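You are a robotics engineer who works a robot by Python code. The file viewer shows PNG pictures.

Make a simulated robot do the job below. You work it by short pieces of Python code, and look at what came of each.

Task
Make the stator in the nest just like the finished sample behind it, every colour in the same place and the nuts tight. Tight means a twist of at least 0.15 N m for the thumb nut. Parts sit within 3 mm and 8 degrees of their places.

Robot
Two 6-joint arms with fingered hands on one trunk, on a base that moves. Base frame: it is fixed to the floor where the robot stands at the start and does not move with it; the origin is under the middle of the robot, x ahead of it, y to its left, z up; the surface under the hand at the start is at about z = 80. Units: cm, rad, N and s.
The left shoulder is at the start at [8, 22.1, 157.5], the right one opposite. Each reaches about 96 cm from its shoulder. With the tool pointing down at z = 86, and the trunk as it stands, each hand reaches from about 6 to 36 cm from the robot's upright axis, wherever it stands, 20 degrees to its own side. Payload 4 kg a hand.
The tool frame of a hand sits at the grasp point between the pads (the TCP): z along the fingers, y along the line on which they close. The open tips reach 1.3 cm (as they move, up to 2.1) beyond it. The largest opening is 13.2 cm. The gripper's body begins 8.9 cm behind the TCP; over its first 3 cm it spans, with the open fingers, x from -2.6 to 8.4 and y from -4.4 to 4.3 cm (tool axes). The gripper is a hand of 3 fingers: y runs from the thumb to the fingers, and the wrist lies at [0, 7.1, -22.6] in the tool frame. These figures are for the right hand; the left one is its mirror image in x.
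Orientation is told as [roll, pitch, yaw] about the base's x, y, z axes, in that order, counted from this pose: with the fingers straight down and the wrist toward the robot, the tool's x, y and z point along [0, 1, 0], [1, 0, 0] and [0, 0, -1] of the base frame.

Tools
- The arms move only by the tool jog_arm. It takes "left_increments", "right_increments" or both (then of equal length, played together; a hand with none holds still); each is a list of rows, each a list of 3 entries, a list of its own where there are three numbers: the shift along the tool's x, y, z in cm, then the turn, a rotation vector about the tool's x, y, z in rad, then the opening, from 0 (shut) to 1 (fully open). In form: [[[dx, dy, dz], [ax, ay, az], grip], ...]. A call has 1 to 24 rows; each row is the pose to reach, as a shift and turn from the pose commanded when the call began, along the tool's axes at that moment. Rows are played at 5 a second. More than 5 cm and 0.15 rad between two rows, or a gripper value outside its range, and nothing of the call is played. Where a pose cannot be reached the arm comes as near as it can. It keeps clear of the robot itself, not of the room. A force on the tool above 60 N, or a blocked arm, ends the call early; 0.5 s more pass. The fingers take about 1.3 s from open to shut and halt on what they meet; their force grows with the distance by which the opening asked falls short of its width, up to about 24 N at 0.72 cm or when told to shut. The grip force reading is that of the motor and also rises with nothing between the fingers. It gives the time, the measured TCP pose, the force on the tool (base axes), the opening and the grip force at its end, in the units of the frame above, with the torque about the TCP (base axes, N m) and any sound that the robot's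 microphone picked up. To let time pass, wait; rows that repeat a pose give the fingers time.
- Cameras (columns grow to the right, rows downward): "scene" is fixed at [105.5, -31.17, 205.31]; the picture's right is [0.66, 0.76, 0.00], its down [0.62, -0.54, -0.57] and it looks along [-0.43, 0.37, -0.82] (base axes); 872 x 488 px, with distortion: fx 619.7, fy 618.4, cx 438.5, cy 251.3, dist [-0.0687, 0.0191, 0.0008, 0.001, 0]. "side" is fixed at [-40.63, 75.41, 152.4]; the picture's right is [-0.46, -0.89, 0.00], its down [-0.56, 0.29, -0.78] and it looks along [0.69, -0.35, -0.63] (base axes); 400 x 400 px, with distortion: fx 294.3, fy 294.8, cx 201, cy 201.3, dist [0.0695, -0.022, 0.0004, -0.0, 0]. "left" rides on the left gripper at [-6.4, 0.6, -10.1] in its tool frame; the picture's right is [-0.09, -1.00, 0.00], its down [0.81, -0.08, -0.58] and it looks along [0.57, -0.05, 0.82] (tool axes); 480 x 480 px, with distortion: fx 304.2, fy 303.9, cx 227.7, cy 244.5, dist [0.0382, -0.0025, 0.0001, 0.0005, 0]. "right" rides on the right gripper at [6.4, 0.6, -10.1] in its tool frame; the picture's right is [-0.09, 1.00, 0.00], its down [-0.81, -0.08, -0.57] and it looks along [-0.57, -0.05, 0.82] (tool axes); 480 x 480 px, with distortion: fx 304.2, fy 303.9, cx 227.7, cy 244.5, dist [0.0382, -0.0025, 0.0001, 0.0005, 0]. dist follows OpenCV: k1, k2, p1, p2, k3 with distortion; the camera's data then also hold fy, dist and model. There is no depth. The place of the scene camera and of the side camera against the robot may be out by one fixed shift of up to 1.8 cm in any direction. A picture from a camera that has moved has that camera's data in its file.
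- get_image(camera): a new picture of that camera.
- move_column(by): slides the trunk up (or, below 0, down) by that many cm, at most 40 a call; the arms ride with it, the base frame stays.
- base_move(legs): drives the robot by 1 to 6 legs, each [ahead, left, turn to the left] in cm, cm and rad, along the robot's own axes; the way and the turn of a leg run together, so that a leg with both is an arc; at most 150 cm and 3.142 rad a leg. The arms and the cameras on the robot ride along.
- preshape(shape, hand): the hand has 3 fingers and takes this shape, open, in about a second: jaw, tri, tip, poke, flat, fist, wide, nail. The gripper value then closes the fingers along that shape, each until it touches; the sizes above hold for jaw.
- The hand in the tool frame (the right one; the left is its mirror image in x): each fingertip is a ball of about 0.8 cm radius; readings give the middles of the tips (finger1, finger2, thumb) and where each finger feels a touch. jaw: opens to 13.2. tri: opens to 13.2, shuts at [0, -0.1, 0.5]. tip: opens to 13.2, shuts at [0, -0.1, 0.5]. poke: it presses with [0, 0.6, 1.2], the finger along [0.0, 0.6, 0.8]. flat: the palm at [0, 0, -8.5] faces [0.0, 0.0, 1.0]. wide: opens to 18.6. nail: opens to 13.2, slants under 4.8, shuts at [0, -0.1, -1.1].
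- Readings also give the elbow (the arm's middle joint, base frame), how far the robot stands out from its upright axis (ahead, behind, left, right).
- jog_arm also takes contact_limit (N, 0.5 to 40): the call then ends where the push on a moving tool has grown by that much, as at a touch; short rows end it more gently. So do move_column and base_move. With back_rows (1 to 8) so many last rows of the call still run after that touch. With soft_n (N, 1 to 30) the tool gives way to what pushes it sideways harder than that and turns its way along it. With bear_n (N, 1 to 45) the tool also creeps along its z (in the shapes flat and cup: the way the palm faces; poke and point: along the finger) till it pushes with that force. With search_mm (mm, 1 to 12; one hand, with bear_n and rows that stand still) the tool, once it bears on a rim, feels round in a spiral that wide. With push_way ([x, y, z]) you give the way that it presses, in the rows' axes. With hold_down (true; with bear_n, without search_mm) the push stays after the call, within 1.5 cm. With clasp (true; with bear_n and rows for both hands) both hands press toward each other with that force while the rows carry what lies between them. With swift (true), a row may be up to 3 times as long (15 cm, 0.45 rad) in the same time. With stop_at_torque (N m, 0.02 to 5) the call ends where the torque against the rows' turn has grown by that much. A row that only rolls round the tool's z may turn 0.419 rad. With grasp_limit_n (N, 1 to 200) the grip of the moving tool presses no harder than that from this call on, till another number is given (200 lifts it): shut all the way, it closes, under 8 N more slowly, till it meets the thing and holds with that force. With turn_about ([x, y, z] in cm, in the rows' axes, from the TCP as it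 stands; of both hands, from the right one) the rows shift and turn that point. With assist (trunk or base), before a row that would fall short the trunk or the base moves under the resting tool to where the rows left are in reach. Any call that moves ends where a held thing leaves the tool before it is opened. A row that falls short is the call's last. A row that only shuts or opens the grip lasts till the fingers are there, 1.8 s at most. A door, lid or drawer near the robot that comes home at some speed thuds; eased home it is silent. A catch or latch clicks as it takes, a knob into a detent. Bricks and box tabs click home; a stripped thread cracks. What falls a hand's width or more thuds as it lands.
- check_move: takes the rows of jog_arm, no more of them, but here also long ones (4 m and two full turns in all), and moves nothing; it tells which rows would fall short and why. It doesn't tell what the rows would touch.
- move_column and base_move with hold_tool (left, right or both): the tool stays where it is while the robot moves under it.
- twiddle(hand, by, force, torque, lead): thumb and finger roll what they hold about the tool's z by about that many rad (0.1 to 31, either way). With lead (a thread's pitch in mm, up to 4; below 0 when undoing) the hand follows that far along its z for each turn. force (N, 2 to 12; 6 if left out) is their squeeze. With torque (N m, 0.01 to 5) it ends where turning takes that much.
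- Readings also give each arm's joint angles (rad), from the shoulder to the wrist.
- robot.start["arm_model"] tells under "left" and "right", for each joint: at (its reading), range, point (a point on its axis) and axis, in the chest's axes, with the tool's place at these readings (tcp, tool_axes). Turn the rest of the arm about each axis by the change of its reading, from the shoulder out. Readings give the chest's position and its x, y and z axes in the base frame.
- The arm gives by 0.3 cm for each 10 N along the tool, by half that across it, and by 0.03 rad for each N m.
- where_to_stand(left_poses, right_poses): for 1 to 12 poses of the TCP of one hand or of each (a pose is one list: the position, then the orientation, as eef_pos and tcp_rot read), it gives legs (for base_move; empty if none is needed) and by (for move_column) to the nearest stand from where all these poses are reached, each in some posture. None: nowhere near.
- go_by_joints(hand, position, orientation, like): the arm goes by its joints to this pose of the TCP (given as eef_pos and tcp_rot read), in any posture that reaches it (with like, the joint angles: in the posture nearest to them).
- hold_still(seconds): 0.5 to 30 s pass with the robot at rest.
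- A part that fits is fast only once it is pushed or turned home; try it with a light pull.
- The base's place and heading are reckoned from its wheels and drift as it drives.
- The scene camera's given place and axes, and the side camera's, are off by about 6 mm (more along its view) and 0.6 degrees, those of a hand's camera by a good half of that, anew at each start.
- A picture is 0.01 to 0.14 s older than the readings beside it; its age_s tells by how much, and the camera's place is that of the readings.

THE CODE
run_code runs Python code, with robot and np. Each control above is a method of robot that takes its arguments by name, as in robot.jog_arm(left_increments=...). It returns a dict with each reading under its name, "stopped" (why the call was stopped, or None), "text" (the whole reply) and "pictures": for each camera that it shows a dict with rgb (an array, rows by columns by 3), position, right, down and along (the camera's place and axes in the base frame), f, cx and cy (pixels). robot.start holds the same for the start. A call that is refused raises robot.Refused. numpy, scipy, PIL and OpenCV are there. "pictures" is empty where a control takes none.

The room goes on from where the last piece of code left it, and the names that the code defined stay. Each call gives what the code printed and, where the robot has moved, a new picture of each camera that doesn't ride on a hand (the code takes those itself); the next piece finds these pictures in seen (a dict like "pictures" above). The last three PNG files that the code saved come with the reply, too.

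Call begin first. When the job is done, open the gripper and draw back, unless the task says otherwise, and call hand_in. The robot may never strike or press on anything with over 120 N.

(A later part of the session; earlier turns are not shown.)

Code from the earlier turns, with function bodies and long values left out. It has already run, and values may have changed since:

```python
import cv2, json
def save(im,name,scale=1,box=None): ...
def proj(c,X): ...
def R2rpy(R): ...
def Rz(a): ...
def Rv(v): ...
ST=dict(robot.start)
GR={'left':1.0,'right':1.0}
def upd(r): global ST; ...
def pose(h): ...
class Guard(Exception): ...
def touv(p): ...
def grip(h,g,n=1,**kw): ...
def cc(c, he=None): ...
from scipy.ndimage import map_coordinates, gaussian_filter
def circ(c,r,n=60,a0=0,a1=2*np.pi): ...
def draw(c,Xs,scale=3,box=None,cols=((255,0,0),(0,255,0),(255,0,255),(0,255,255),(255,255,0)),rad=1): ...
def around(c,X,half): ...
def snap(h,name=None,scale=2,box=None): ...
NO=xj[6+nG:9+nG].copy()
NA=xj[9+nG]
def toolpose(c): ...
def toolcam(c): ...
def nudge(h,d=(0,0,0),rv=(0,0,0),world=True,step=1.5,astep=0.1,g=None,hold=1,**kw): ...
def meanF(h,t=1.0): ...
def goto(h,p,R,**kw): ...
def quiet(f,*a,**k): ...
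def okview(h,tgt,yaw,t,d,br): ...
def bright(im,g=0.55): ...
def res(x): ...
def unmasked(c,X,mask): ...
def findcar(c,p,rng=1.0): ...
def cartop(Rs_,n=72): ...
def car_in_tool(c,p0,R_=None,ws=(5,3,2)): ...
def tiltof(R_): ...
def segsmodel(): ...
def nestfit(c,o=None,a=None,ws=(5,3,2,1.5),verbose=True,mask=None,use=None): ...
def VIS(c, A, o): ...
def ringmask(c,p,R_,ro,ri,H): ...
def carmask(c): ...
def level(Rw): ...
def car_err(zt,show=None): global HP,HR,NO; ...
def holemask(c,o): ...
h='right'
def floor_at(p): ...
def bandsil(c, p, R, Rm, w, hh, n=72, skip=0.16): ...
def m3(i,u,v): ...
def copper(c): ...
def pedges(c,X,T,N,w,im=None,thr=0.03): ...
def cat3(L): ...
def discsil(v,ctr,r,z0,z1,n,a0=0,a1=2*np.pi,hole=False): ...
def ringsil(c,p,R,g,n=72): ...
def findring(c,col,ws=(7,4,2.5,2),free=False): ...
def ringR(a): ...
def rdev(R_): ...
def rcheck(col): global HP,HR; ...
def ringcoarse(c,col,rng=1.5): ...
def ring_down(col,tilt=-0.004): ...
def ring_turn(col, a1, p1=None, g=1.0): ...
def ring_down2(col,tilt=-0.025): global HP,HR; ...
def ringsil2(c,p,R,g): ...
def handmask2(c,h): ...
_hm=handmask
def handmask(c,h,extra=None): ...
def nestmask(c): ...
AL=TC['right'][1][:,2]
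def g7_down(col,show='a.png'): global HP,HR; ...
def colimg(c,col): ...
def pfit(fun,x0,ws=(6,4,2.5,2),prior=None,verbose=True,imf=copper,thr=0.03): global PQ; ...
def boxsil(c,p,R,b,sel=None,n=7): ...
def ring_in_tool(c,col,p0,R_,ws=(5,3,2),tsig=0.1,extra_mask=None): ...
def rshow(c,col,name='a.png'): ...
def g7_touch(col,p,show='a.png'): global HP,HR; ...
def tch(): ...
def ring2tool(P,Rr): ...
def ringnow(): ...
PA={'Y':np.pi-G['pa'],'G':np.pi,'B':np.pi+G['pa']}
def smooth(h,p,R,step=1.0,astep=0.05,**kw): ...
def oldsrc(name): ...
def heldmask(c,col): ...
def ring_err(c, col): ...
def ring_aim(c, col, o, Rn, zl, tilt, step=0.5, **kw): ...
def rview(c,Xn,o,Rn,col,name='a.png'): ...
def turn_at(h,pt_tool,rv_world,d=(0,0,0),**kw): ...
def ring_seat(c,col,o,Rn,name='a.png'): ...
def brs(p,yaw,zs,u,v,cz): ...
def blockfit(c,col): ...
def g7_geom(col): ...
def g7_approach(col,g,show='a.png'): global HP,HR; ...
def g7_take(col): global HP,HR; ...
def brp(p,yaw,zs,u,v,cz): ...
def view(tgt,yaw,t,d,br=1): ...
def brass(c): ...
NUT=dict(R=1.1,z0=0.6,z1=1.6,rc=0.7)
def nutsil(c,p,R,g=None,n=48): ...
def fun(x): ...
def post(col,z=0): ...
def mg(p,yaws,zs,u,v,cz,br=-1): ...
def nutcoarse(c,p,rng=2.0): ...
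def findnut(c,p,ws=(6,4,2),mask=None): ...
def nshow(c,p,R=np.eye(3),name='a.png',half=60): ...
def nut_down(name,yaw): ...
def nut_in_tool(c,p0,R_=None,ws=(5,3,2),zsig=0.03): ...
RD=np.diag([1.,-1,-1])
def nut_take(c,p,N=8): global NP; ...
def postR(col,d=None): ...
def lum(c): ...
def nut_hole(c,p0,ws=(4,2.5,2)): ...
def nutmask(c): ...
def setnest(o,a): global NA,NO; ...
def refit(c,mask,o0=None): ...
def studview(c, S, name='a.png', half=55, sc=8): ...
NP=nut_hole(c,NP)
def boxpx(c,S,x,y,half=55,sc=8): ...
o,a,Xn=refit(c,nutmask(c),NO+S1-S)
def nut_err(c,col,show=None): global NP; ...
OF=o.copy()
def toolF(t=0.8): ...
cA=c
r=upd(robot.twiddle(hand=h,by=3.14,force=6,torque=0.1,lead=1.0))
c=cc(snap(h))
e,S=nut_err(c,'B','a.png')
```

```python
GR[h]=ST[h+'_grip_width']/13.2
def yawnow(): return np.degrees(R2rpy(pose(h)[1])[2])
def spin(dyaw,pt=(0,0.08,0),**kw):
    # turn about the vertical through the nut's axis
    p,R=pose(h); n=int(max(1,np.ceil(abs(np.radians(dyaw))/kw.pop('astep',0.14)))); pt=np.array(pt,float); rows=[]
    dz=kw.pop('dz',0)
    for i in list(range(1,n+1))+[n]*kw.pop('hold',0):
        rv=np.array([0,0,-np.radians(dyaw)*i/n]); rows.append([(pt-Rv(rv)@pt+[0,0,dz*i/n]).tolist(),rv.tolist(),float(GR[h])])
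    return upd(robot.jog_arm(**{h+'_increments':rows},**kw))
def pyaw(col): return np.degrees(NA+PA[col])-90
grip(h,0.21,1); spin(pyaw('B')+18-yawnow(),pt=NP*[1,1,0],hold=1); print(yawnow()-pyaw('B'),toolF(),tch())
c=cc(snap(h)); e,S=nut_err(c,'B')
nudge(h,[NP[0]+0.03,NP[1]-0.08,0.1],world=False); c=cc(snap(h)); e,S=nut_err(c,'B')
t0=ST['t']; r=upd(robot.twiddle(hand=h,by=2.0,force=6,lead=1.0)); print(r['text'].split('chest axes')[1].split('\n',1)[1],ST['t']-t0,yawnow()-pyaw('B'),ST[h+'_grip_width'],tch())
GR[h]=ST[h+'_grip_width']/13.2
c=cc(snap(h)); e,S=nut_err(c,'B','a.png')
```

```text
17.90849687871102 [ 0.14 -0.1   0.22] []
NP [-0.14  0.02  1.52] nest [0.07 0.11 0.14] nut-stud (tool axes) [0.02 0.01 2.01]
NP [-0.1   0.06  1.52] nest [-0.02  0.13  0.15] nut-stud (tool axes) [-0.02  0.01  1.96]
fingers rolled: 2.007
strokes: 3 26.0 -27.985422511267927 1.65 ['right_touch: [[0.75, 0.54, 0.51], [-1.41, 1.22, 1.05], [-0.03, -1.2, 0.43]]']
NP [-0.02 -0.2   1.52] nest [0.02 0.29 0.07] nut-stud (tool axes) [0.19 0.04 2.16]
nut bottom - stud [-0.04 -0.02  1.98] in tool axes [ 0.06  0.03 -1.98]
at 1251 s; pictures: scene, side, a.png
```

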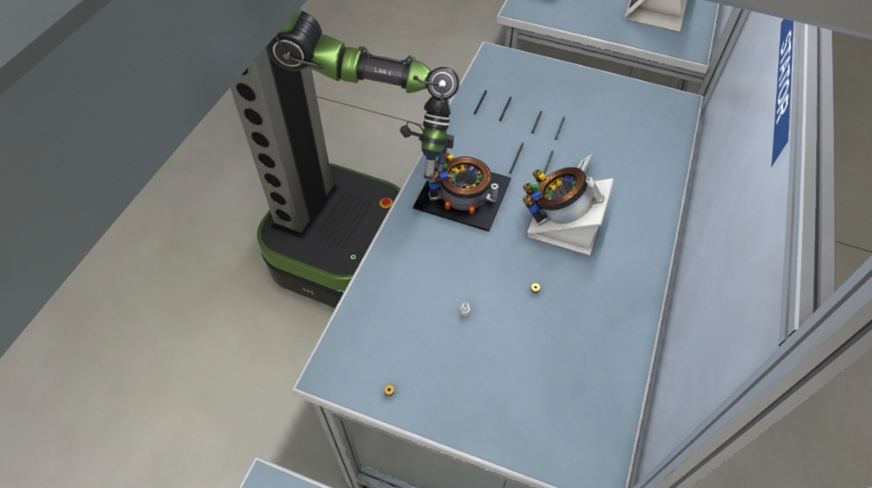

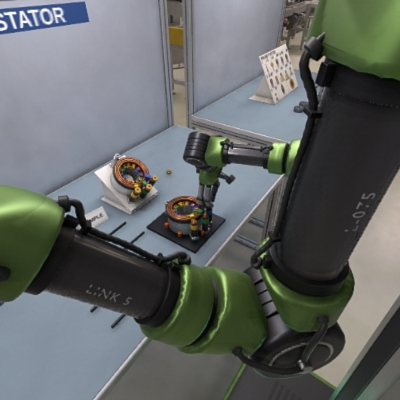

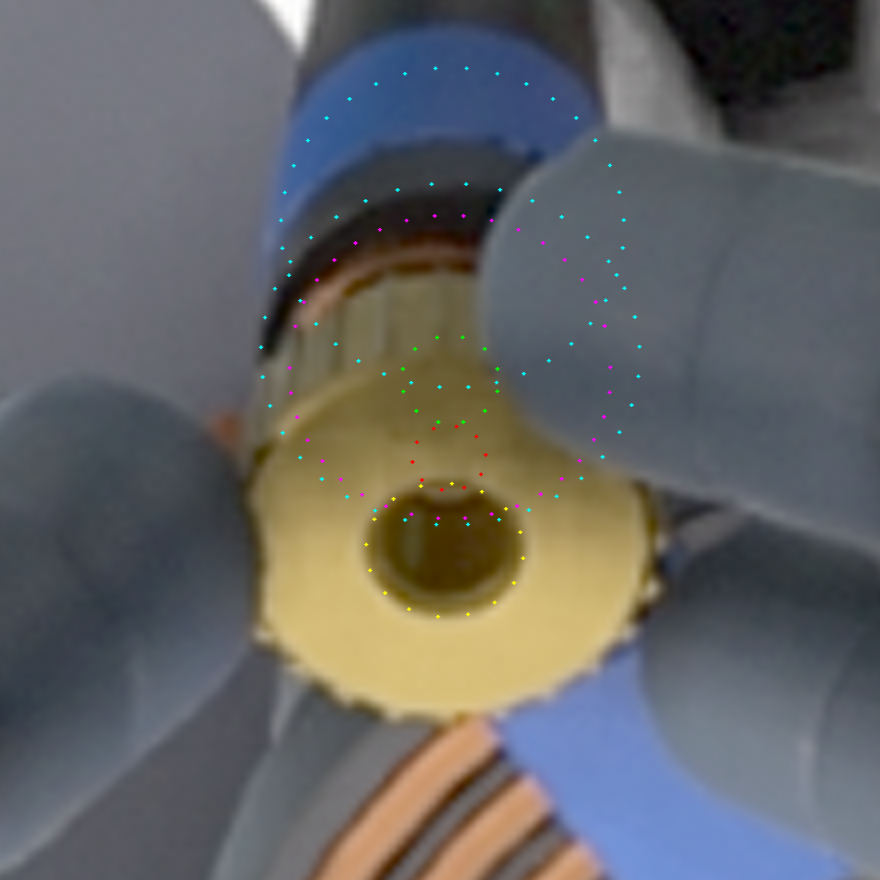

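```python
grip(h,0.22,1); print(toolF(),tch())
spin(pyaw('B')+20-yawnow(),hold=1); print(yawnow()-pyaw('B'),toolF(),tch())
def nutstate(c,col,z0=None,show=None,verbose=True):
    # stud axis from the nest fit, nut's height from its hole; all in the nest model's scale
    global ZN
    o,a,Xn=quiet(refit,c,_hm(c,h,nutsil(toolcam(c),np.array([0,0.08,1.5]),RD)[0]),OF); S=o+Rz(a+PA[col])@[8.31,0,0]; tp,tR=toolpose(c); z=ZN[col] if z0 is None else z0
    def fun(x):
        X,T=circ([0,0,0],x[2],32); return [(c,X+S+[0,0,x[0]+NUT['z1']]+tR[:,1]*x[1],T,-X/x[2])]
    x=pfit(fun,[z,0,0.39],(7,4,2.5,2),imf=lum,verbose=False,thr=0.02); ZN[col]=x[0]; q=tR.T@(S+[0,0,x[0]]-tp)
    if verbose: print(col,'nut bottom z %.2f side %.2f r %.2f'%tuple(x),PQ,'in tool',q,'delta %.1f'%((yawnow()-pyaw(col)+180)%360-180))
    if show:
        d=dict(c); d['rgb']=bright(c['rgb']); save(draw(d,[fun(x)[0][1],nutsil(c,S+[0,0,x[0]],np.eye(3))[0],circ(S+[0,0,1.2],1.1,36)[0]],7,around(c,S+[0,0,2.4],60),rad=1.3),show)
    return q
ZN={'B':2.0,'G':2.0,'Y':2.0}
c=cc(snap(h)); q=nutstate(c,'B',show='a.png')
print('at first contact:'); nutstate(cA,'B')
```

```text
[ 0.01  0.04 -0.07] []
19.856553382155823 [-0.02  0.06  0.01] []
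B nut bottom z 1.97 side -0.02 r 0.37 (32, 0.04) in tool [ 0.36 -0.39  1.41] delta 19.9
at first contact:
B nut bottom z 2.04 side -0.01 r 0.38 (32, 0.09) in tool [0.1  0.11 1.32] delta 19.9
at 1256 s; pictures: scene, side, a.png
```

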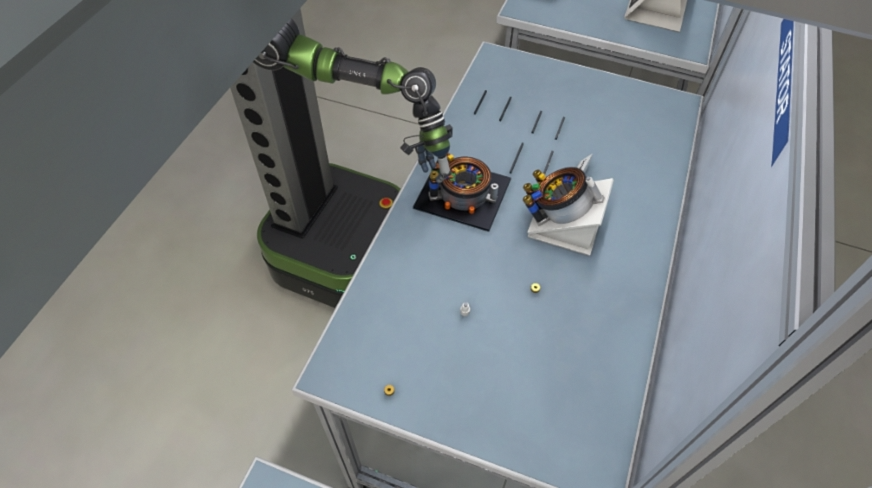

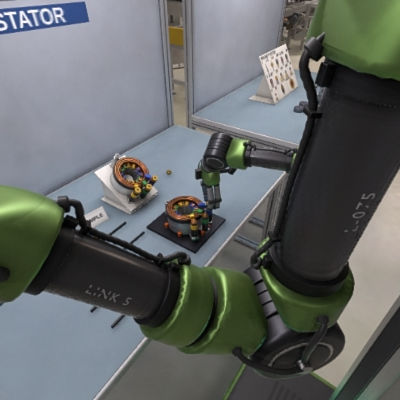

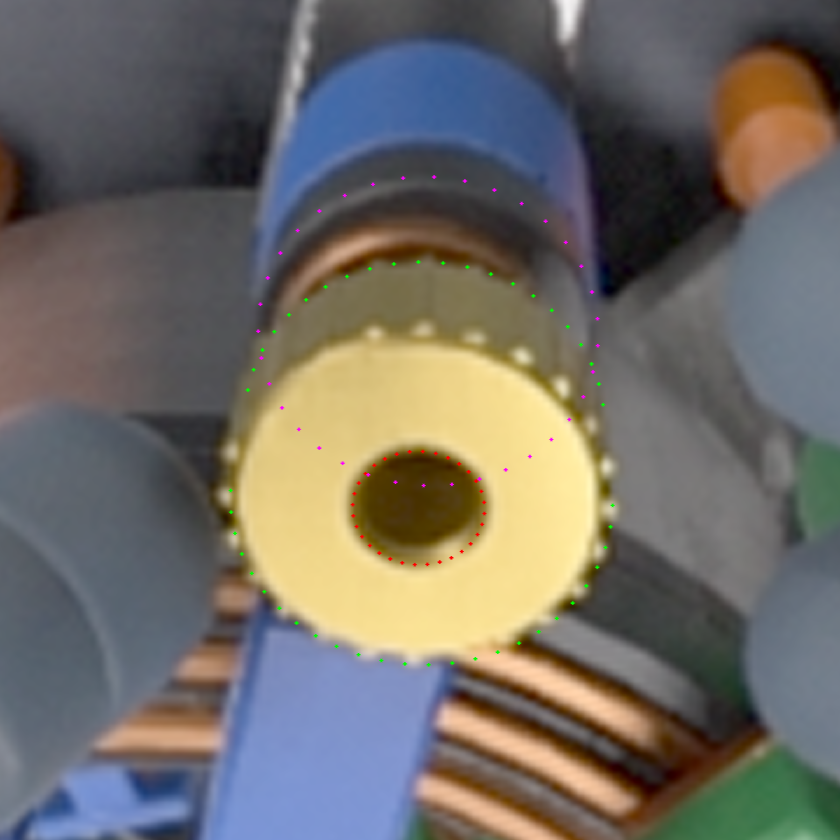

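```python
QT=np.array([0.10,0.10,1.32])
def centre(col,tol=0.05,n=3,show=None):
    for i in range(n+1):
        c=cc(snap(h)); q=nutstate(c,col,show=show); e=q-QT
        if np.abs(e[:2]).max()<tol and abs(e[2])<0.08 or i==n: return c,q
        if np.abs(e).max()>0.8: raise Guard('far off')
        nudge(h,e*0.9,world=False)
def delta(col): return (yawnow()-pyaw(col)+180)%360-180
def stroke(col,d0=36,d1=3,N=5,tq=0.1,pitch=0.1,astep=0.14,verbose=True):
    spin(d0-delta(col),astep=0.2,hold=0) if abs(d0-delta(col))>1.5 else None
    grip(h,0.0,1,grasp_limit_n=N); F0=pose(h)[1].T@np.array(ST[h+'_wrist_force']); w=ST[h+'_grip_width']; da=delta(col)
    r=spin(d1-da,astep=astep,dz=pitch*(da-d1)/360,stop_at_torque=tq); F1=pose(h)[1].T@np.array(ST[h+'_wrist_force']); M=ST[h+'_moment']; db=delta(col); t=tch(); st=r['stopped']
    if verbose: print('%.0f->%.0f w %.2f %.2f'%(da,db,w,ST[h+'_grip_width']),F0,F1,M,'STOP' if st else '',t if verbose>1 else '')
    grip(h,0.17,1); return da-db,st
grip(h,0.2,1); centre('B')
t0=ST['t']
for k in range(3):
    d_,st=stroke('B',verbose=2)
    if st: print(st); break
print(ST['t']-t0); spin(20-delta('B'),hold=1); c,q=centre('B',show='a.png')
```

```text
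B nut bottom z 1.96 side -0.02 r 0.37 (32, 0.03) in tool [ 0.35 -0.38  1.42] delta 19.9
B nut bottom z 1.98 side -0.01 r 0.37 (32, 0.03) in tool [0.11 0.03 1.36] delta 19.9
B nut bottom z 1.98 side -0.00 r 0.37 (32, 0.04) in tool [0.05 0.11 1.29] delta 19.9
36->3 w 1.31 1.33 [-1.16 -0.39 -0.8 ] [ 2.   -1.18 -0.32] [-0.02, -0.01, 0.04]  ['right_touch: [[0.71, 1.05, 0.47], [-0.77, 1.07, 0.5], [0.04, -0.89, 0.38]]']
36->3 w 1.37 1.17 [-0.04  0.9   0.61] [2.88 0.6  0.31] [-0.01, 0.02, 0.03]  ['right_touch: [[0.73, 1.0, 0.57], [-0.64, 0.97, 0.5], [-0.03, -0.76, 0.35]]']
36->3 w 1.39 1.31 [ 0.36 -0.35  0.29] [ 0.49 -2.39 -0.52] [0.0, -0.02, 0.03]  ['right_touch: [[0.71, 0.97, 0.49], [-0.68, 0.97, 0.42], [-0.02, -0.83, 0.46]]']
15.099999999999909
B nut bottom z 1.96 side -0.01 r 0.37 (32, 0.05) in tool [0.15 0.21 1.36] delta 19.7
B nut bottom z 1.96 side -0.00 r 0.37 (32, 0.04) in tool [0.15 0.11 1.29] delta 19.7
at 1274 s; pictures: scene, side, a.png
```

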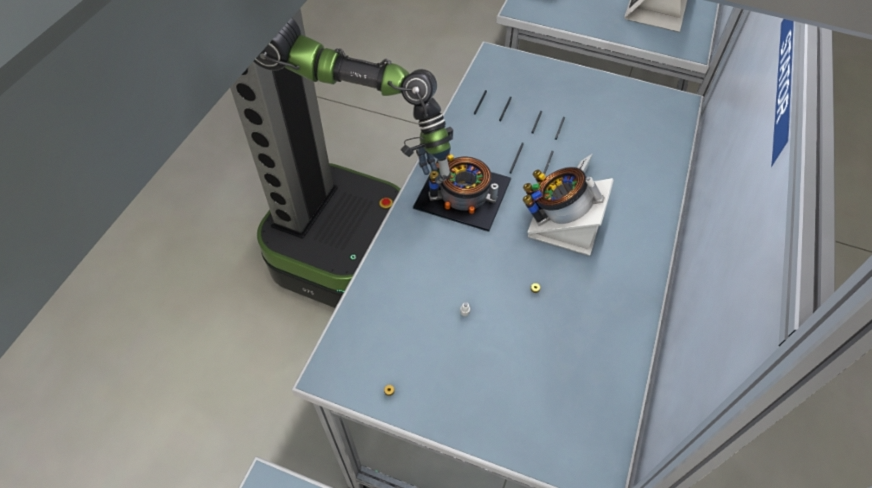

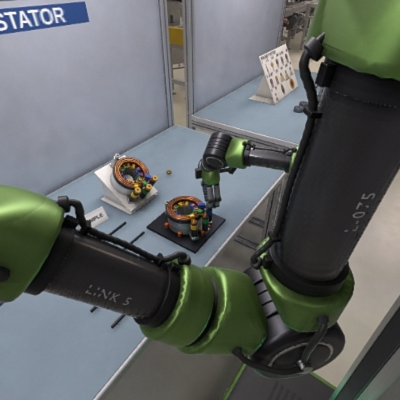

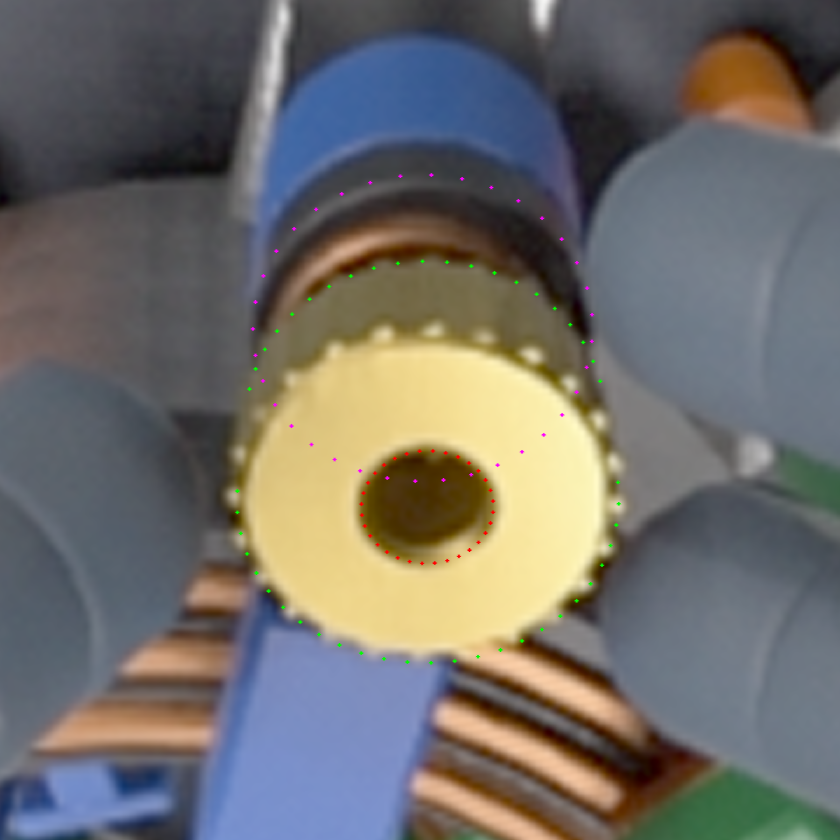

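```python
TOT={'B':99,'G':0,'Y':0}
def rundown(col,sets,per=6,**kw):
    for s_ in range(sets):
        for k in range(per):
            d_,st=stroke(col,verbose=(k==per-1),**kw); TOT[col]+=d_
            if st: print('stopped after %.0f'%d_,st,ST[h+'_moment']); break
        spin(max(20,kw.get('d1',3)+5)-delta(col),hold=1); print('total',round(TOT[col]),end=' '); c,q=centre(col,tol=0.07,n=1,show='a.png')
        if st: return True
    return False
rundown('B',3)
```

```text
36->3 w 1.38 1.33 [ 0.05  0.31 -0.2 ] [ 0.88 -0.49 -0.4 ] [-0.01, 0.05, 0.05]  
total 296 B nut bottom z 1.89 side -0.01 r 0.37 (32, 0.08) in tool [0.1  0.14 1.44] delta 19.9
B nut bottom z 1.92 side 0.00 r 0.37 (32, 0.05) in tool [0.04 0.08 1.25] delta 19.9
36->3 w 1.11 1.10 [ 0.5  -1.74  0.18] [ 0.51 -0.33 -0.  ] [-0.01, 0.02, 0.03]  
total 492 B nut bottom z 1.84 side -0.00 r 0.38 (32, 0.03) in tool [0.03 0.18 1.14] delta 19.9
B nut bottom z 1.87 side -0.01 r 0.37 (32, 0.07) in tool [0.09 0.12 1.26] delta 19.9
36->3 w 1.22 1.23 [ 0.24 -1.47 -0.62] [ 0.39 -0.6  -0.61] [-0.03, 0.0, 0.0]  
total 688 B nut bottom z 1.77 side -0.01 r 0.38 (32, 0.17) in tool [0.14 0.07 1.34] delta 20.0
at 1375 s; pictures: scene, side, a.png
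```

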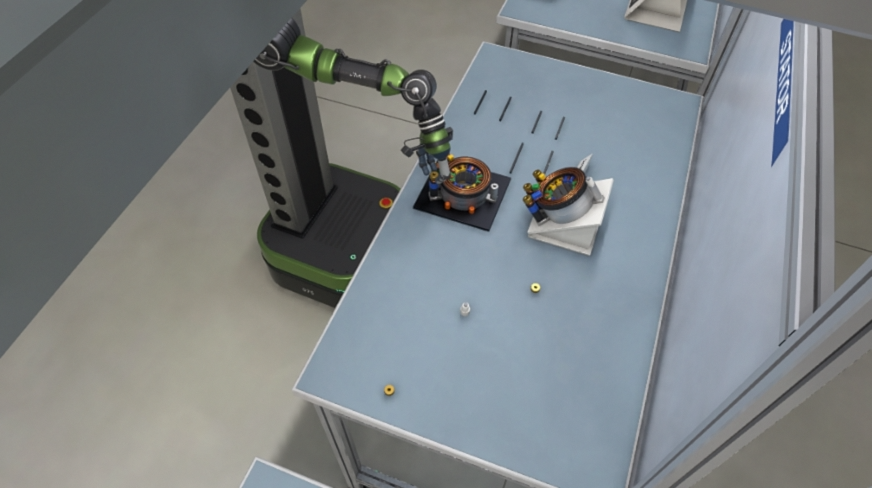

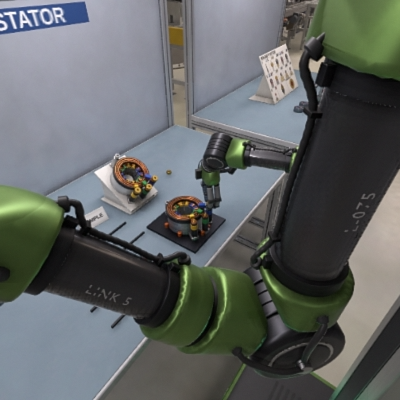

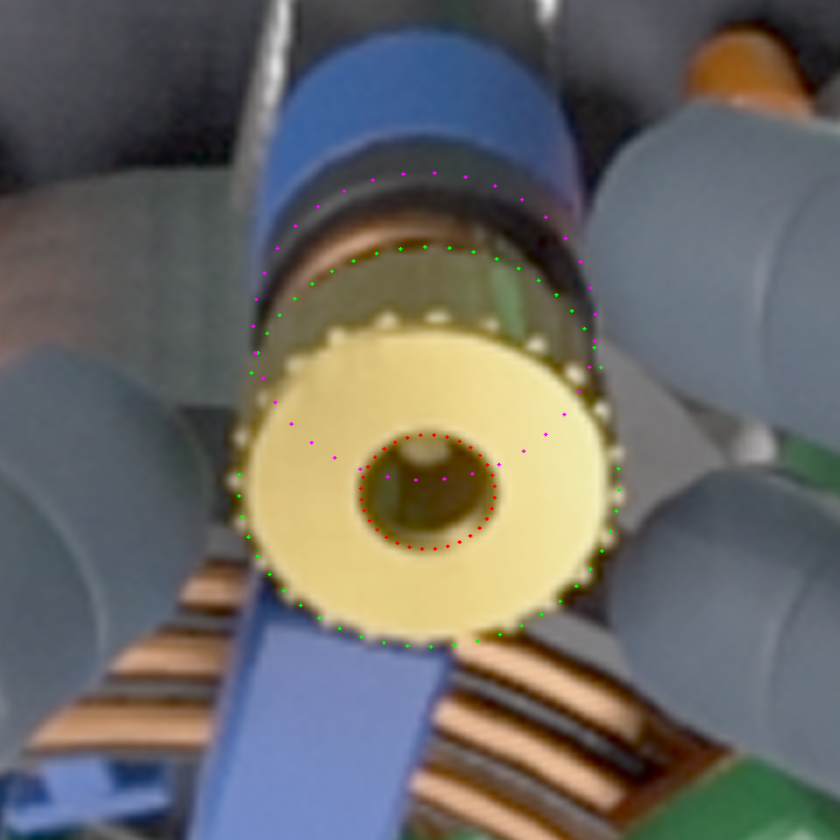

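```python
print(rundown('B',4,per=7))
```

```text
36->3 w 1.33 1.33 [ 0.28 -1.68  0.17] [ 1.19 -1.28 -0.42] [0.02, 0.0, 0.01]  
total 917 B nut bottom z 1.72 side 0.00 r 0.38 (32, 0.23) in tool [0.16 0.14 1.31] delta 19.9
36->3 w 1.16 1.27 [ 0.26 -0.36 -0.2 ] [ 1.25  0.12 -0.3 ] [-0.01, 0.05, -0.01]  
total 1146 B nut bottom z 1.67 side 0.01 r 0.38 (32, 0.23) in tool [0.08 0.06 1.29] delta 19.6
36->3 w 1.36 1.37 [ 0.86 -0.27  0.19] [ 0.42 -1.05 -0.12] [-0.01, 0.0, 0.07]  
total 1375 B nut bottom z 1.61 side 0.00 r 0.38 (32, 0.29) in tool [0.13 0.11 1.26] delta 20.1
36->3 w 1.38 1.15 [0.36 0.26 0.1 ] [ 4.07  0.1  -0.47] [0.01, 0.05, 0.1]  
total 1603 B nut bottom z 1.61 side 0.01 r 0.38 (32, 0.31) in tool [0.06 0.26 1.15] delta 20.1
B nut bottom z 1.62 side 0.01 r 0.39 (32, 0.24) in tool [0.09 0.08 1.3 ] delta 20.1
False
at 1525 s; pictures: scene, side, a.png
```

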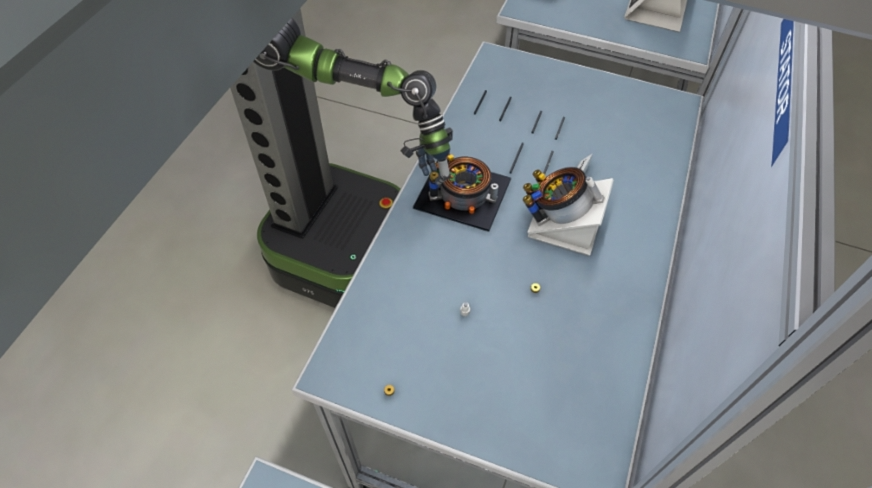

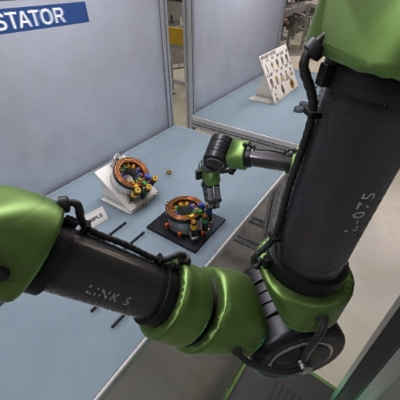

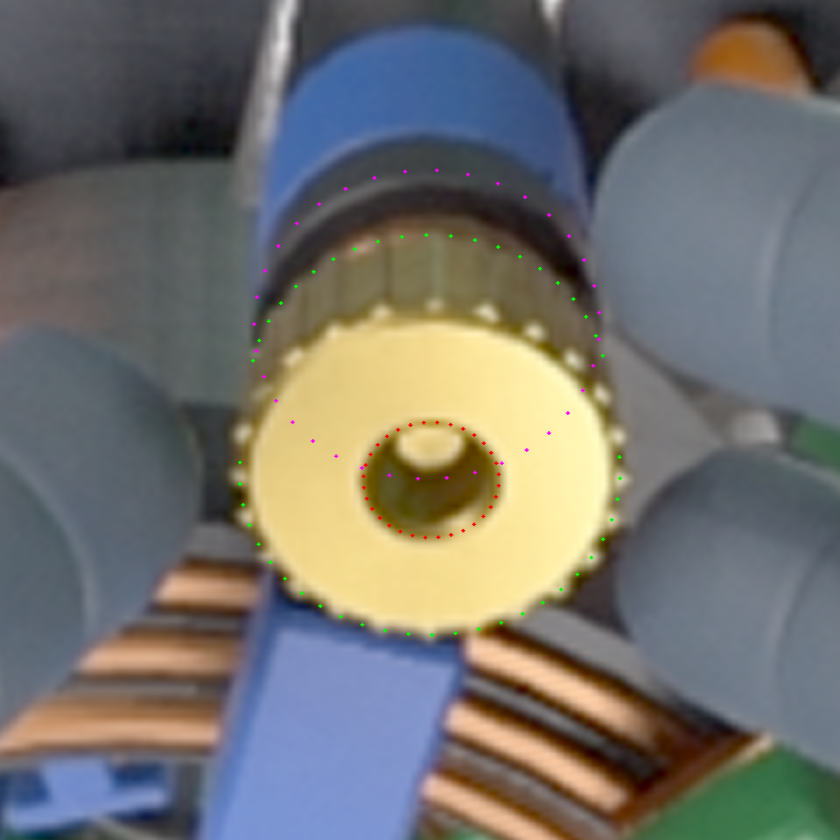

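```python
def meanM(n=4):
    Ms=[];Fs=[]
    for i in range(n):
        upd(robot.hold_still(seconds=0.5)); Ms.append(ST[h+'_moment']); Fs.append(ST[h+'_mean force'])
    return np.mean(Ms,0),pose(h)[1].T@np.mean(Fs,0)
def sounds(r): return [l for l in r['text'].split('\n') if 'sound' in l.lower() or 'heard' in l.lower() or 'crack' in l.lower() or 'click' in l.lower()]
spin(32-delta('B'),hold=1); print('open',meanM(6))
grip(h,0.0,1,grasp_limit_n=12); print('shut',meanM(),ST[h+'_grip_width'],ST[h+'_grip_force'],tch())
for k in range(6):
    r=spin(-3,astep=0.03,stop_at_torque=0.15); M,F=meanM(3); print('%.1f'%delta('B'),np.round(M,3),F,ST[h+'_grip_width'],tch(),sounds(r),r['stopped'])
    if M[2]>0.2 or r['stopped']: break
```

```text
open (array([ 0.01, -0.  , -0.01]), array([-0.02,  0.13, -0.05]))
shut (array([0.  , 0.  , 0.03]), array([-0.36, -1.67,  0.17])) 1.17 12.2 ['right_touch: [[0.65, 0.91, 0.49], [-0.85, 0.94, 0.48], [-0.07, -0.9, 0.42]]']
29.0 [ 0.   -0.02  0.05] [ 0.03 -0.64  0.01] 1.15 ['right_touch: [[0.67, 0.9, 0.57], [-0.78, 0.84, 0.5], [-0.01, -0.9, 0.38]]'] [] None
26.2 [0.03 0.   0.06] [ 0.06 -0.21 -0.15] 1.15 ['right_touch: [[0.69, 0.84, 0.53], [-0.8, 1.04, 0.54], [-0.12, -0.95, 0.43]]'] [] None
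23.2 [ 0.03 -0.    0.07] [-0.11 -3.14 -0.26] 1.11 ['right_touch: [[0.85, 0.9, 0.52], [-0.62, 1.01, 0.44], [-0.02, -0.86, 0.36]]'] [] None
20.2 [ 0.01 -0.    0.1 ] [-0.19 -1.13 -0.21] 1.11 ['right_touch: [[0.81, 0.93, 0.45], [-0.73, 1.04, 0.47], [-0.04, -0.97, 0.43]]'] [] None
16.9 [ 0.   -0.02  0.1 ] [-0.71 -3.8  -0.1 ] 1.1 ['right_touch: [[0.82, 0.91, 0.46], [-0.69, 0.9, 0.45], [-0.02, -0.8, 0.4]]'] [] None
14.2 [0.  0.  0.1] [ 0.42 -2.73  0.28] 1.1 ['right_touch: [[0.74, 0.95, 0.43], [-0.75, 0.85, 0.55], [-0.02, -0.96, 0.38]]'] [] None
at 1546 s; pictures: scene, side
```

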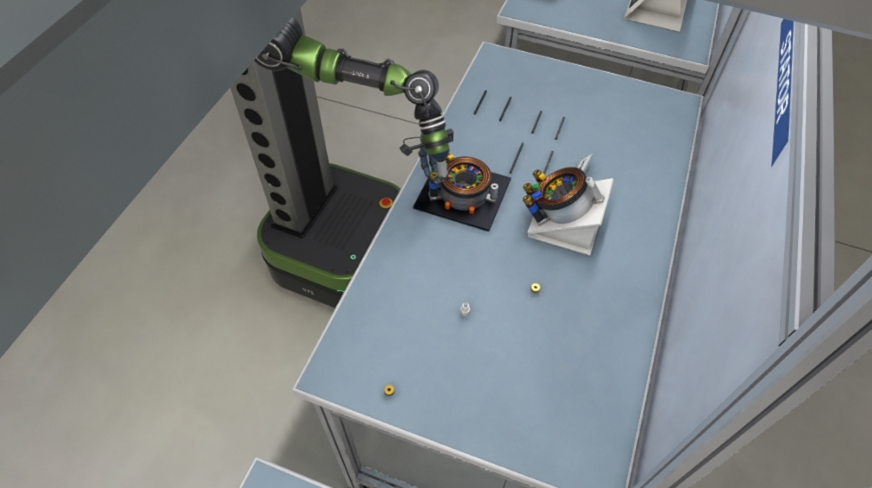

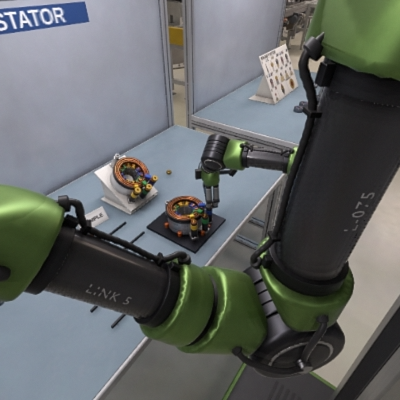

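```python
def knurl(c,p_tool=None):
    # ridges on the rim, in the tool's frame: strength and phase for several ridge counts
    t=toolcam(c); p=quiet(nut_hole,c,np.array([0,0.08,1.52]) if p_tool is None else p_tool,(7,4,2.5,2)); th=np.radians(np.r_[np.arange(-60,20,.5),np.arange(160,250,.5)]); g=smooth(c).sum(0); pr=0
    for r_ in (1.04,1.07,1.10):
        X=p+np.stack([r_*np.cos(th),r_*np.sin(th),0*th-NUT['z1']+0.02],1); q=proj(t,X); pr=pr+map_coordinates(g,[q[:,1],q[:,0]],order=3)
    pr=pr-gaussian_filter(pr,20); z={n:(pr*np.exp(-1j*n*th)).mean() for n in (20,22,24,26,28)}; n=max(z,key=lambda k:abs(z[k]))
    return n,round(abs(z[n]),1),round(-np.degrees(np.angle(z[24]))/24,1)
ims=[]
c=cc(snap(h)); print('%.1f'%delta('B'),knurl(c)); ims.append(cv2.resize(bright(c['rgb'])[185:260,190:265],None,fx=5,fy=5,interpolation=cv2.INTER_CUBIC))
for k in range(2):
    r=spin(-4,astep=0.04,stop_at_torque=0.15); M0=ST[h+'_moment']; M,F=meanM(2); c=cc(snap(h)); print('%.1f'%delta('B'),M0,np.round(M,3),F,knurl(c),r['stopped'])
    ims.append(cv2.resize(bright(c['rgb'])[185:260,190:265],None,fx=5,fy=5,interpolation=cv2.INTER_CUBIC))
save(np.hstack(ims),'a.png')
```

```text
14.2 (24, np.float64(48.4), np.float64(7.3))
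10.1 [-0.04, -0.01, 0.13] [-0.01 -0.03  0.1 ] [ 2.43 -1.7   1.98] (24, np.float64(56.4), np.float64(7.1)) None
6.3 [-0.02, -0.01, 0.13] [ 0.   -0.02  0.11] [ 1.11 -2.52  0.39] (24, np.float64(46.4), np.float64(6.0)) None
at 1550 s; pictures: scene, side, a.png
```

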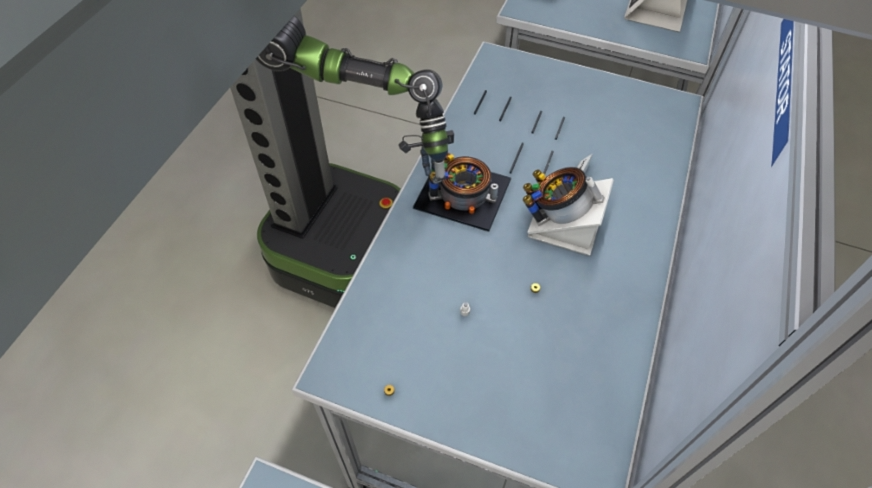

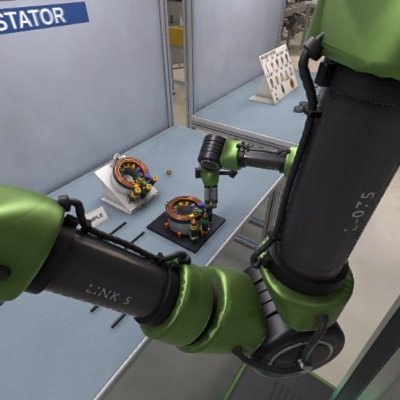

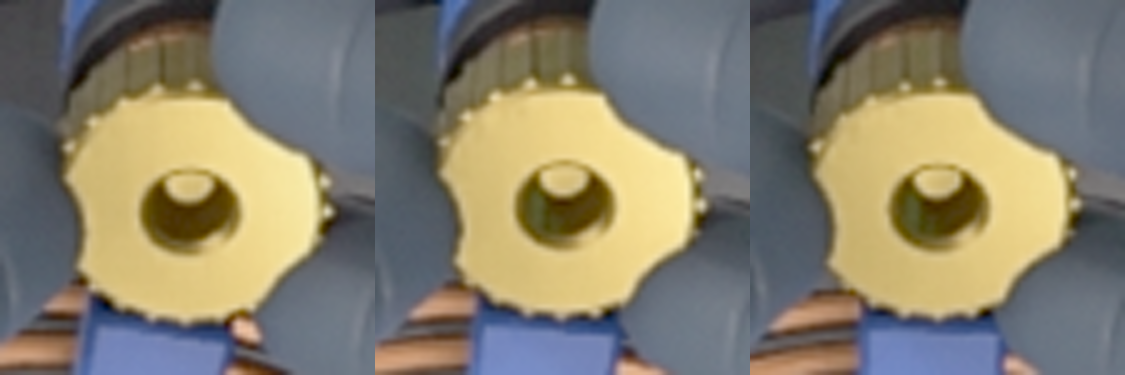

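```python
def tighten(col,goal=0.22,N=18,d0=34,d1=6,step=4,strokes=3):
    for s_ in range(strokes):
        grip(h,0.18,1); spin(d0-delta(col),hold=1); centre(col,tol=0.06,n=1)
        grip(h,0.0,1,grasp_limit_n=N); c=cc(snap(h)); print('shut',ST[h+'_grip_width'],ST[h+'_grip_force'],knurl(c))
        while delta(col)>d1+step/2:
            r=spin(-step,astep=0.035,stop_at_torque=0.25); M0=ST[h+'_moment'][2]; M,F=meanM(2); c=cc(snap(h))
            print('%.1f'%delta(col),'M %.2f %.3f'%(M0,M[2]),F,ST[h+'_grip_width'],knurl(c)[1:],r['stopped'] or '',sounds(r) or '')
            if M[2]>=goal or r['stopped']: print(tch()); return True
    return False
print(tighten('B',strokes=2))
```

```text
B nut bottom z 1.62 side 0.03 r 0.38 (32, 0.27) in tool [0.08 0.11 1.43] delta 33.8
B nut bottom z 1.64 side 0.02 r 0.38 (32, 0.29) in tool [0.08 0.12 1.26] delta 33.6
shut 1.44 12.4 (24, np.float64(79.8), np.float64(2.7))
29.8 M 0.06 0.045 [ 3.63 -0.69  0.11] 1.35 (np.float64(73.7), np.float64(-1.0))  
26.1 M 0.12 0.145 [ 2.68 -1.46 -0.18] 1.36 (np.float64(68.3), np.float64(-3.5))  
22.1 M 0.13 0.140 [ 3.2  -1.49 -0.08] 1.36 (np.float64(66.5), np.float64(-5.2))  
18.1 M 0.14 0.125 [ 0.63  0.37 -0.11] 1.36 (np.float64(53.5), np.float64(-6.4))  
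14.2 M 0.17 0.150 [ 2.63  1.39 -0.01] 1.36 (np.float64(43.7), np.float64(7.3))  
10.2 M 0.16 0.165 [3.45 1.64 0.  ] 1.36 (np.float64(38.8), np.float64(5.7))  
6.1 M 0.08 0.105 [ 2.54 -1.24 -0.01] 1.42 (np.float64(43.3), np.float64(0.7))  
B nut bottom z 1.66 side 0.03 r 0.38 (32, 0.26) in tool [0.15 0.12 1.27] delta 33.9
shut 1.31 18.0 (24, np.float64(78.5), np.float64(-0.7))
30.2 M 0.07 0.025 [-2.8  -4.41 -0.04] 1.3 (np.float64(85.9), np.float64(-4.0))  
26.2 M 0.08 0.100 [-1.65 -1.72  0.1 ] 1.31 (np.float64(50.5), np.float64(-6.9))  
22.2 M 0.15 0.140 [-1.92 -1.74 -0.08] 1.31 (np.float64(50.1), np.float64(3.9))  
18.1 M 0.08 0.100 [-1.25 -1.76 -0.05] 1.31 (np.float64(66.4), np.float64(1.4))  
14.0 M 0.15 0.150 [ 0.82 -2.57 -0.08] 1.31 (np.float64(50.3), np.float64(-3.4))  
10.3 M 0.21 0.155 [ 0.95 -2.86 -0.07] 1.27 (np.float64(54.8), np.float64(-4.3))  
6.3 M 0.17 0.165 [ 1.22 -3.18 -0.07] 1.23 (np.float64(44.5), np.float64(-5.4))  
False
at 1584 s; pictures: scene, side
```

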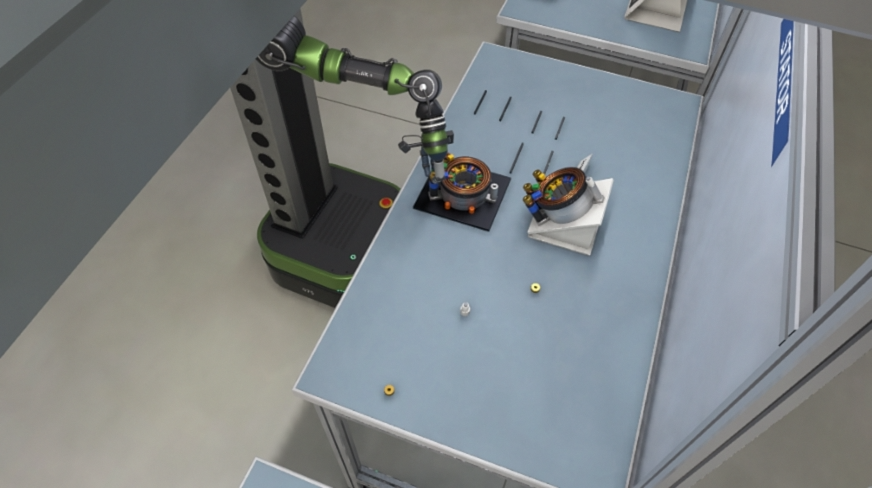

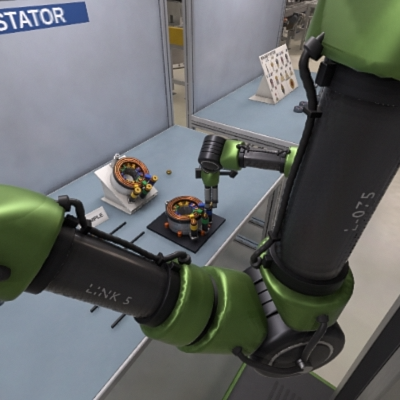

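```python
QT[2]=1.17
print(tighten('B',goal=0.215,N=200,d0=35,d1=4,strokes=2))
```

```text
B nut bottom z 1.66 side 0.03 r 0.38 (32, 0.29) in tool [0.16 0.11 1.27] delta 34.9
B nut bottom z 1.61 side 0.01 r 0.38 (32, 0.28) in tool [0.09 0.07 1.16] delta 34.8
shut 1.24 17.1 (24, np.float64(62.2), np.float64(7.3))
30.8 M 0.06 0.065 [-0.95 -2.77  0.28] 1.25 (np.float64(56.2), np.float64(3.0))  
27.1 M 0.10 0.095 [-1.46 -2.12 -0.05] 1.25 (np.float64(45.0), np.float64(-0.4))  
23.1 M 0.15 0.175 [ 0.73 -0.63  0.01] 1.3 (np.float64(38.9), np.float64(-3.8))  
19.3 M 0.15 0.180 [ 1.87 -3.18 -0.1 ] 1.25 (np.float64(40.1), np.float64(-5.4))  
15.2 M 0.18 0.175 [ 0.23 -0.04  0.11] 1.27 (np.float64(37.3), np.float64(-6.8))  
11.1 M 0.11 0.110 [ 3.18  0.57 -0.07] 1.28 (np.float64(25.0), np.float64(3.9))  
7.1 M 0.18 0.175 [ 3.69  1.02 -0.14] 1.24 (np.float64(30.1), np.float64(-1.5))  
3.2 M 0.21 0.180 [ 3.02 -0.42 -0.08] 1.22 (np.float64(37.3), np.float64(-3.2))  
B nut bottom z 1.64 side 0.03 r 0.38 (32, 0.28) in tool [-0.    0.08  1.14] delta 34.9
B nut bottom z 1.67 side 0.03 r 0.38 (32, 0.27) in tool [0.03 0.07 1.1 ] delta 34.8
shut 1.17 17.1 (24, np.float64(51.6), np.float64(-2.2))
31.2 M 0.11 0.120 [ 0.79 -0.79  0.  ] 1.15 (np.float64(58.8), np.float64(-5.3))  
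27.4 M 0.13 0.125 [ 3.23 -0.77  0.07] 1.15 (np.float64(42.4), np.float64(6.7))  
23.1 M 0.15 0.095 [ 4.68  0.42 -0.09] 1.13 (np.float64(34.6), np.float64(2.2))  
19.3 M 0.18 0.160 [ 4.38 -0.85  0.06] 1.13 (np.float64(39.9), np.float64(-1.9))  
15.3 M 0.16 0.100 [ 5.58 -0.81 -0.37] 1.11 (np.float64(40.2), np.float64(-5.1))  
11.2 M 0.15 0.140 [ 4.92 -0.69 -0.18] 1.06 (np.float64(19.4), np.float64(2.3))  
7.5 M 0.19 0.195 [ 4.58 -0.73  0.13] 1.16 (np.float64(32.9), np.float64(-0.2))  
3.1 M 0.13 0.130 [ 5.15 -1.44 -0.13] 1.15 (np.float64(10.3), np.float64(-3.3))  
False
at 1623 s; pictures: scene, side
```

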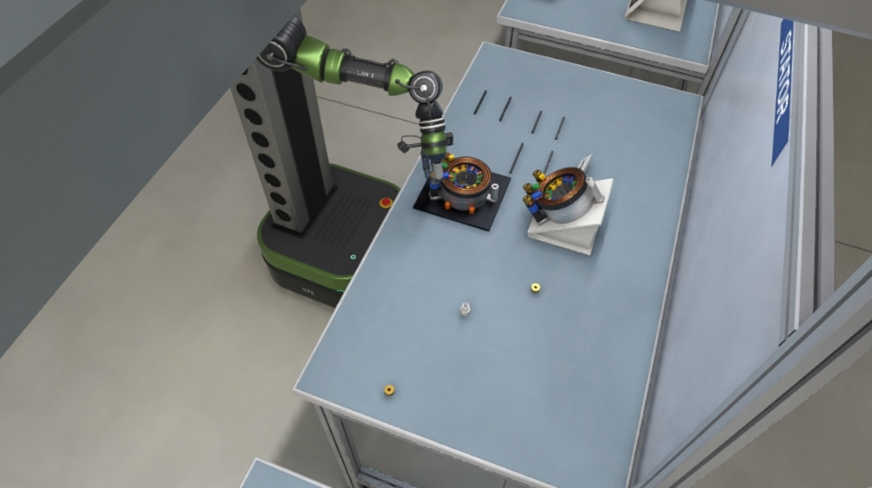

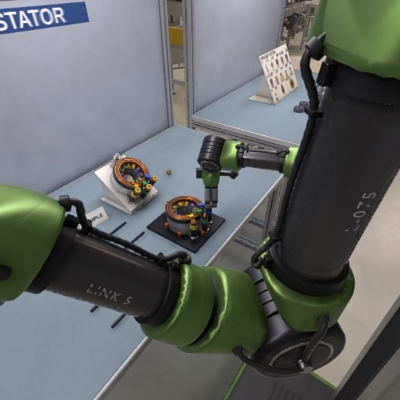

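```python
print('grip now',ST[h+'_grip_force'],ST[h+'_fingertips'],tch())
def nutangle(col):
    c=cc(snap(h)); k=knurl(c,np.array([0,0.08,1.35])); return c,(k[2]-delta(col))%15,k[1]
def quick(col,d0=35,d1=4,astep=0.14,tq=0.3,N=200):
    grip(h,0.18,1); spin(d0-delta(col),hold=1); centre(col,tol=0.06,n=1); c,a0,s0=nutangle(col)
    grip(h,0.0,1,grasp_limit_n=N); upd(robot.hold_still(seconds=1.0)); print('shut',ST[h+'_grip_width'],ST[h+'_grip_force'],tch())
    r=spin(d1-delta(col),astep=astep,stop_at_torque=tq); print('%.1f'%delta(col),ST[h+'_moment'],pose(h)[1].T@np.array(ST[h+'_wrist_force']),ST[h+'_grip_force'],r['stopped'],sounds(r),tch())
    grip(h,0.18,1); spin(d0-delta(col),hold=1); c,a1,s1=nutangle(col); print('ridge angle %.1f -> %.1f, turned %.1f (mod 15)'%(a0,a1,(a1-a0+2)%15-2),s0,s1); return r
QT[2]=1.22
for k in range(2): quick('B')
```

```text
grip now 23.4 [[1.22, 0.66, 0.4], [-1.21, 1.55, 0.54], [-0.02, -1.42, 0.33]] ['right_touch: [[0.62, 0.48, 0.42], [-0.89, 1.2, 0.51], [-0.23, -0.78, 0.27]]']
B nut bottom z 1.67 side 0.02 r 0.38 (32, 0.26) in tool [ 0.03 -0.07  1.08] delta 35.1
B nut bottom z 1.63 side -0.00 r 0.38 (32, 0.24) in tool [0.01 0.07 1.24] delta 35.0
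shut 1.02 16.7 ['right_touch: [[0.68, 0.84, 0.5], [-0.77, 1.0, 0.58], [0.0, -0.76, 0.39]]']
4.1 [0.03, 0.05, 0.2] [ 7.02 -1.6   0.12] 24.3 None [] ['right_touch: [[0.62, 0.49, 0.31], [-0.88, 1.11, 0.58], [-0.13, -0.68, 0.27]]']
ridge angle 8.7 -> 8.9, turned 0.2 (mod 15) 121.7 113.3
B nut bottom z 1.64 side 0.00 r 0.38 (32, 0.27) in tool [0.16 0.16 1.27] delta 34.9
shut 1.14 23.5 ['right_touch: [[0.62, 1.0, 0.57], [-0.86, 1.09, 0.49], [-0.09, -0.71, 0.41]]']
4.3 [0.04, -0.02, 0.16] [ 5.74 -2.34 -0.12] 24.3 None [] ['right_touch: [[0.67, 0.81, 0.26], [-0.82, 1.22, 0.54], [-0.17, -0.77, 0.38]]']
ridge angle 8.8 -> 10.1, turned 1.3 (mod 15) 122.2 112.7
at 1642 s; pictures: scene, side
```

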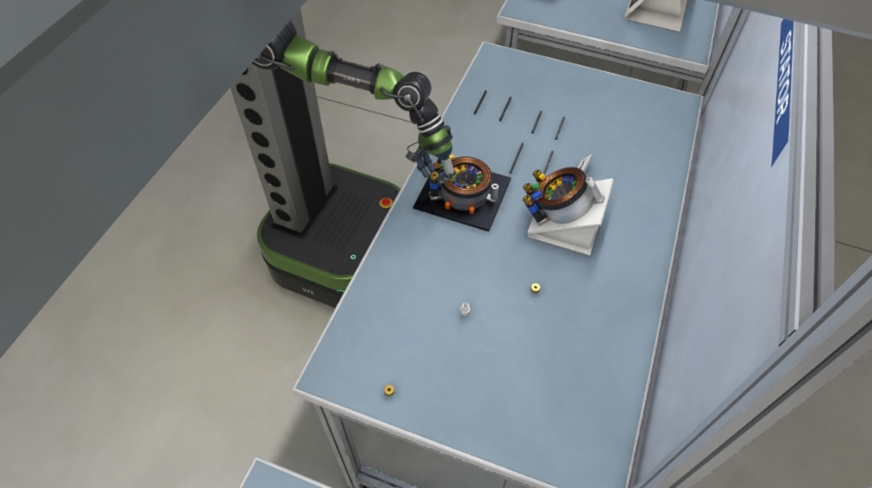

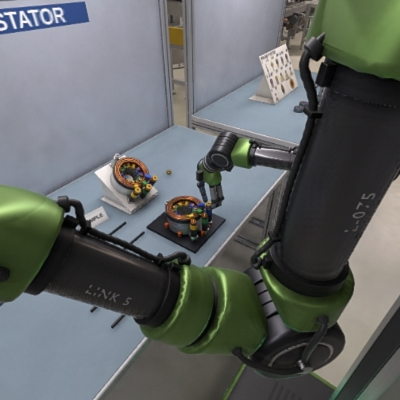

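```python
grip(h,0.22,1); nudge(h,[0,0,5],step=1); 
tg=post('B',1.8)
for yaw,t in ((185,-35),(170,-35),(160,-30)):
    v_=okview(h,tg,yaw,t,19,-1); print(yaw,t,v_ is not None)
    if v_: break
print(touv(v_[0])); goto(h,v_[0],v_[1],br=-1,minclear=0.2,dry=True)
```

```text
185 -35 False
170 -35 False
160 -30 False
Traceback (most recent call last):
  File "code190", line 6, in <module>
    print(touv(v_[0])); goto(h,v_[0],v_[1],br=-1,minclear=0.2,dry=True)
               ~~^^^
TypeError: 'NoneType' object is not subscriptable
at 1645 s; pictures: scene, side
```

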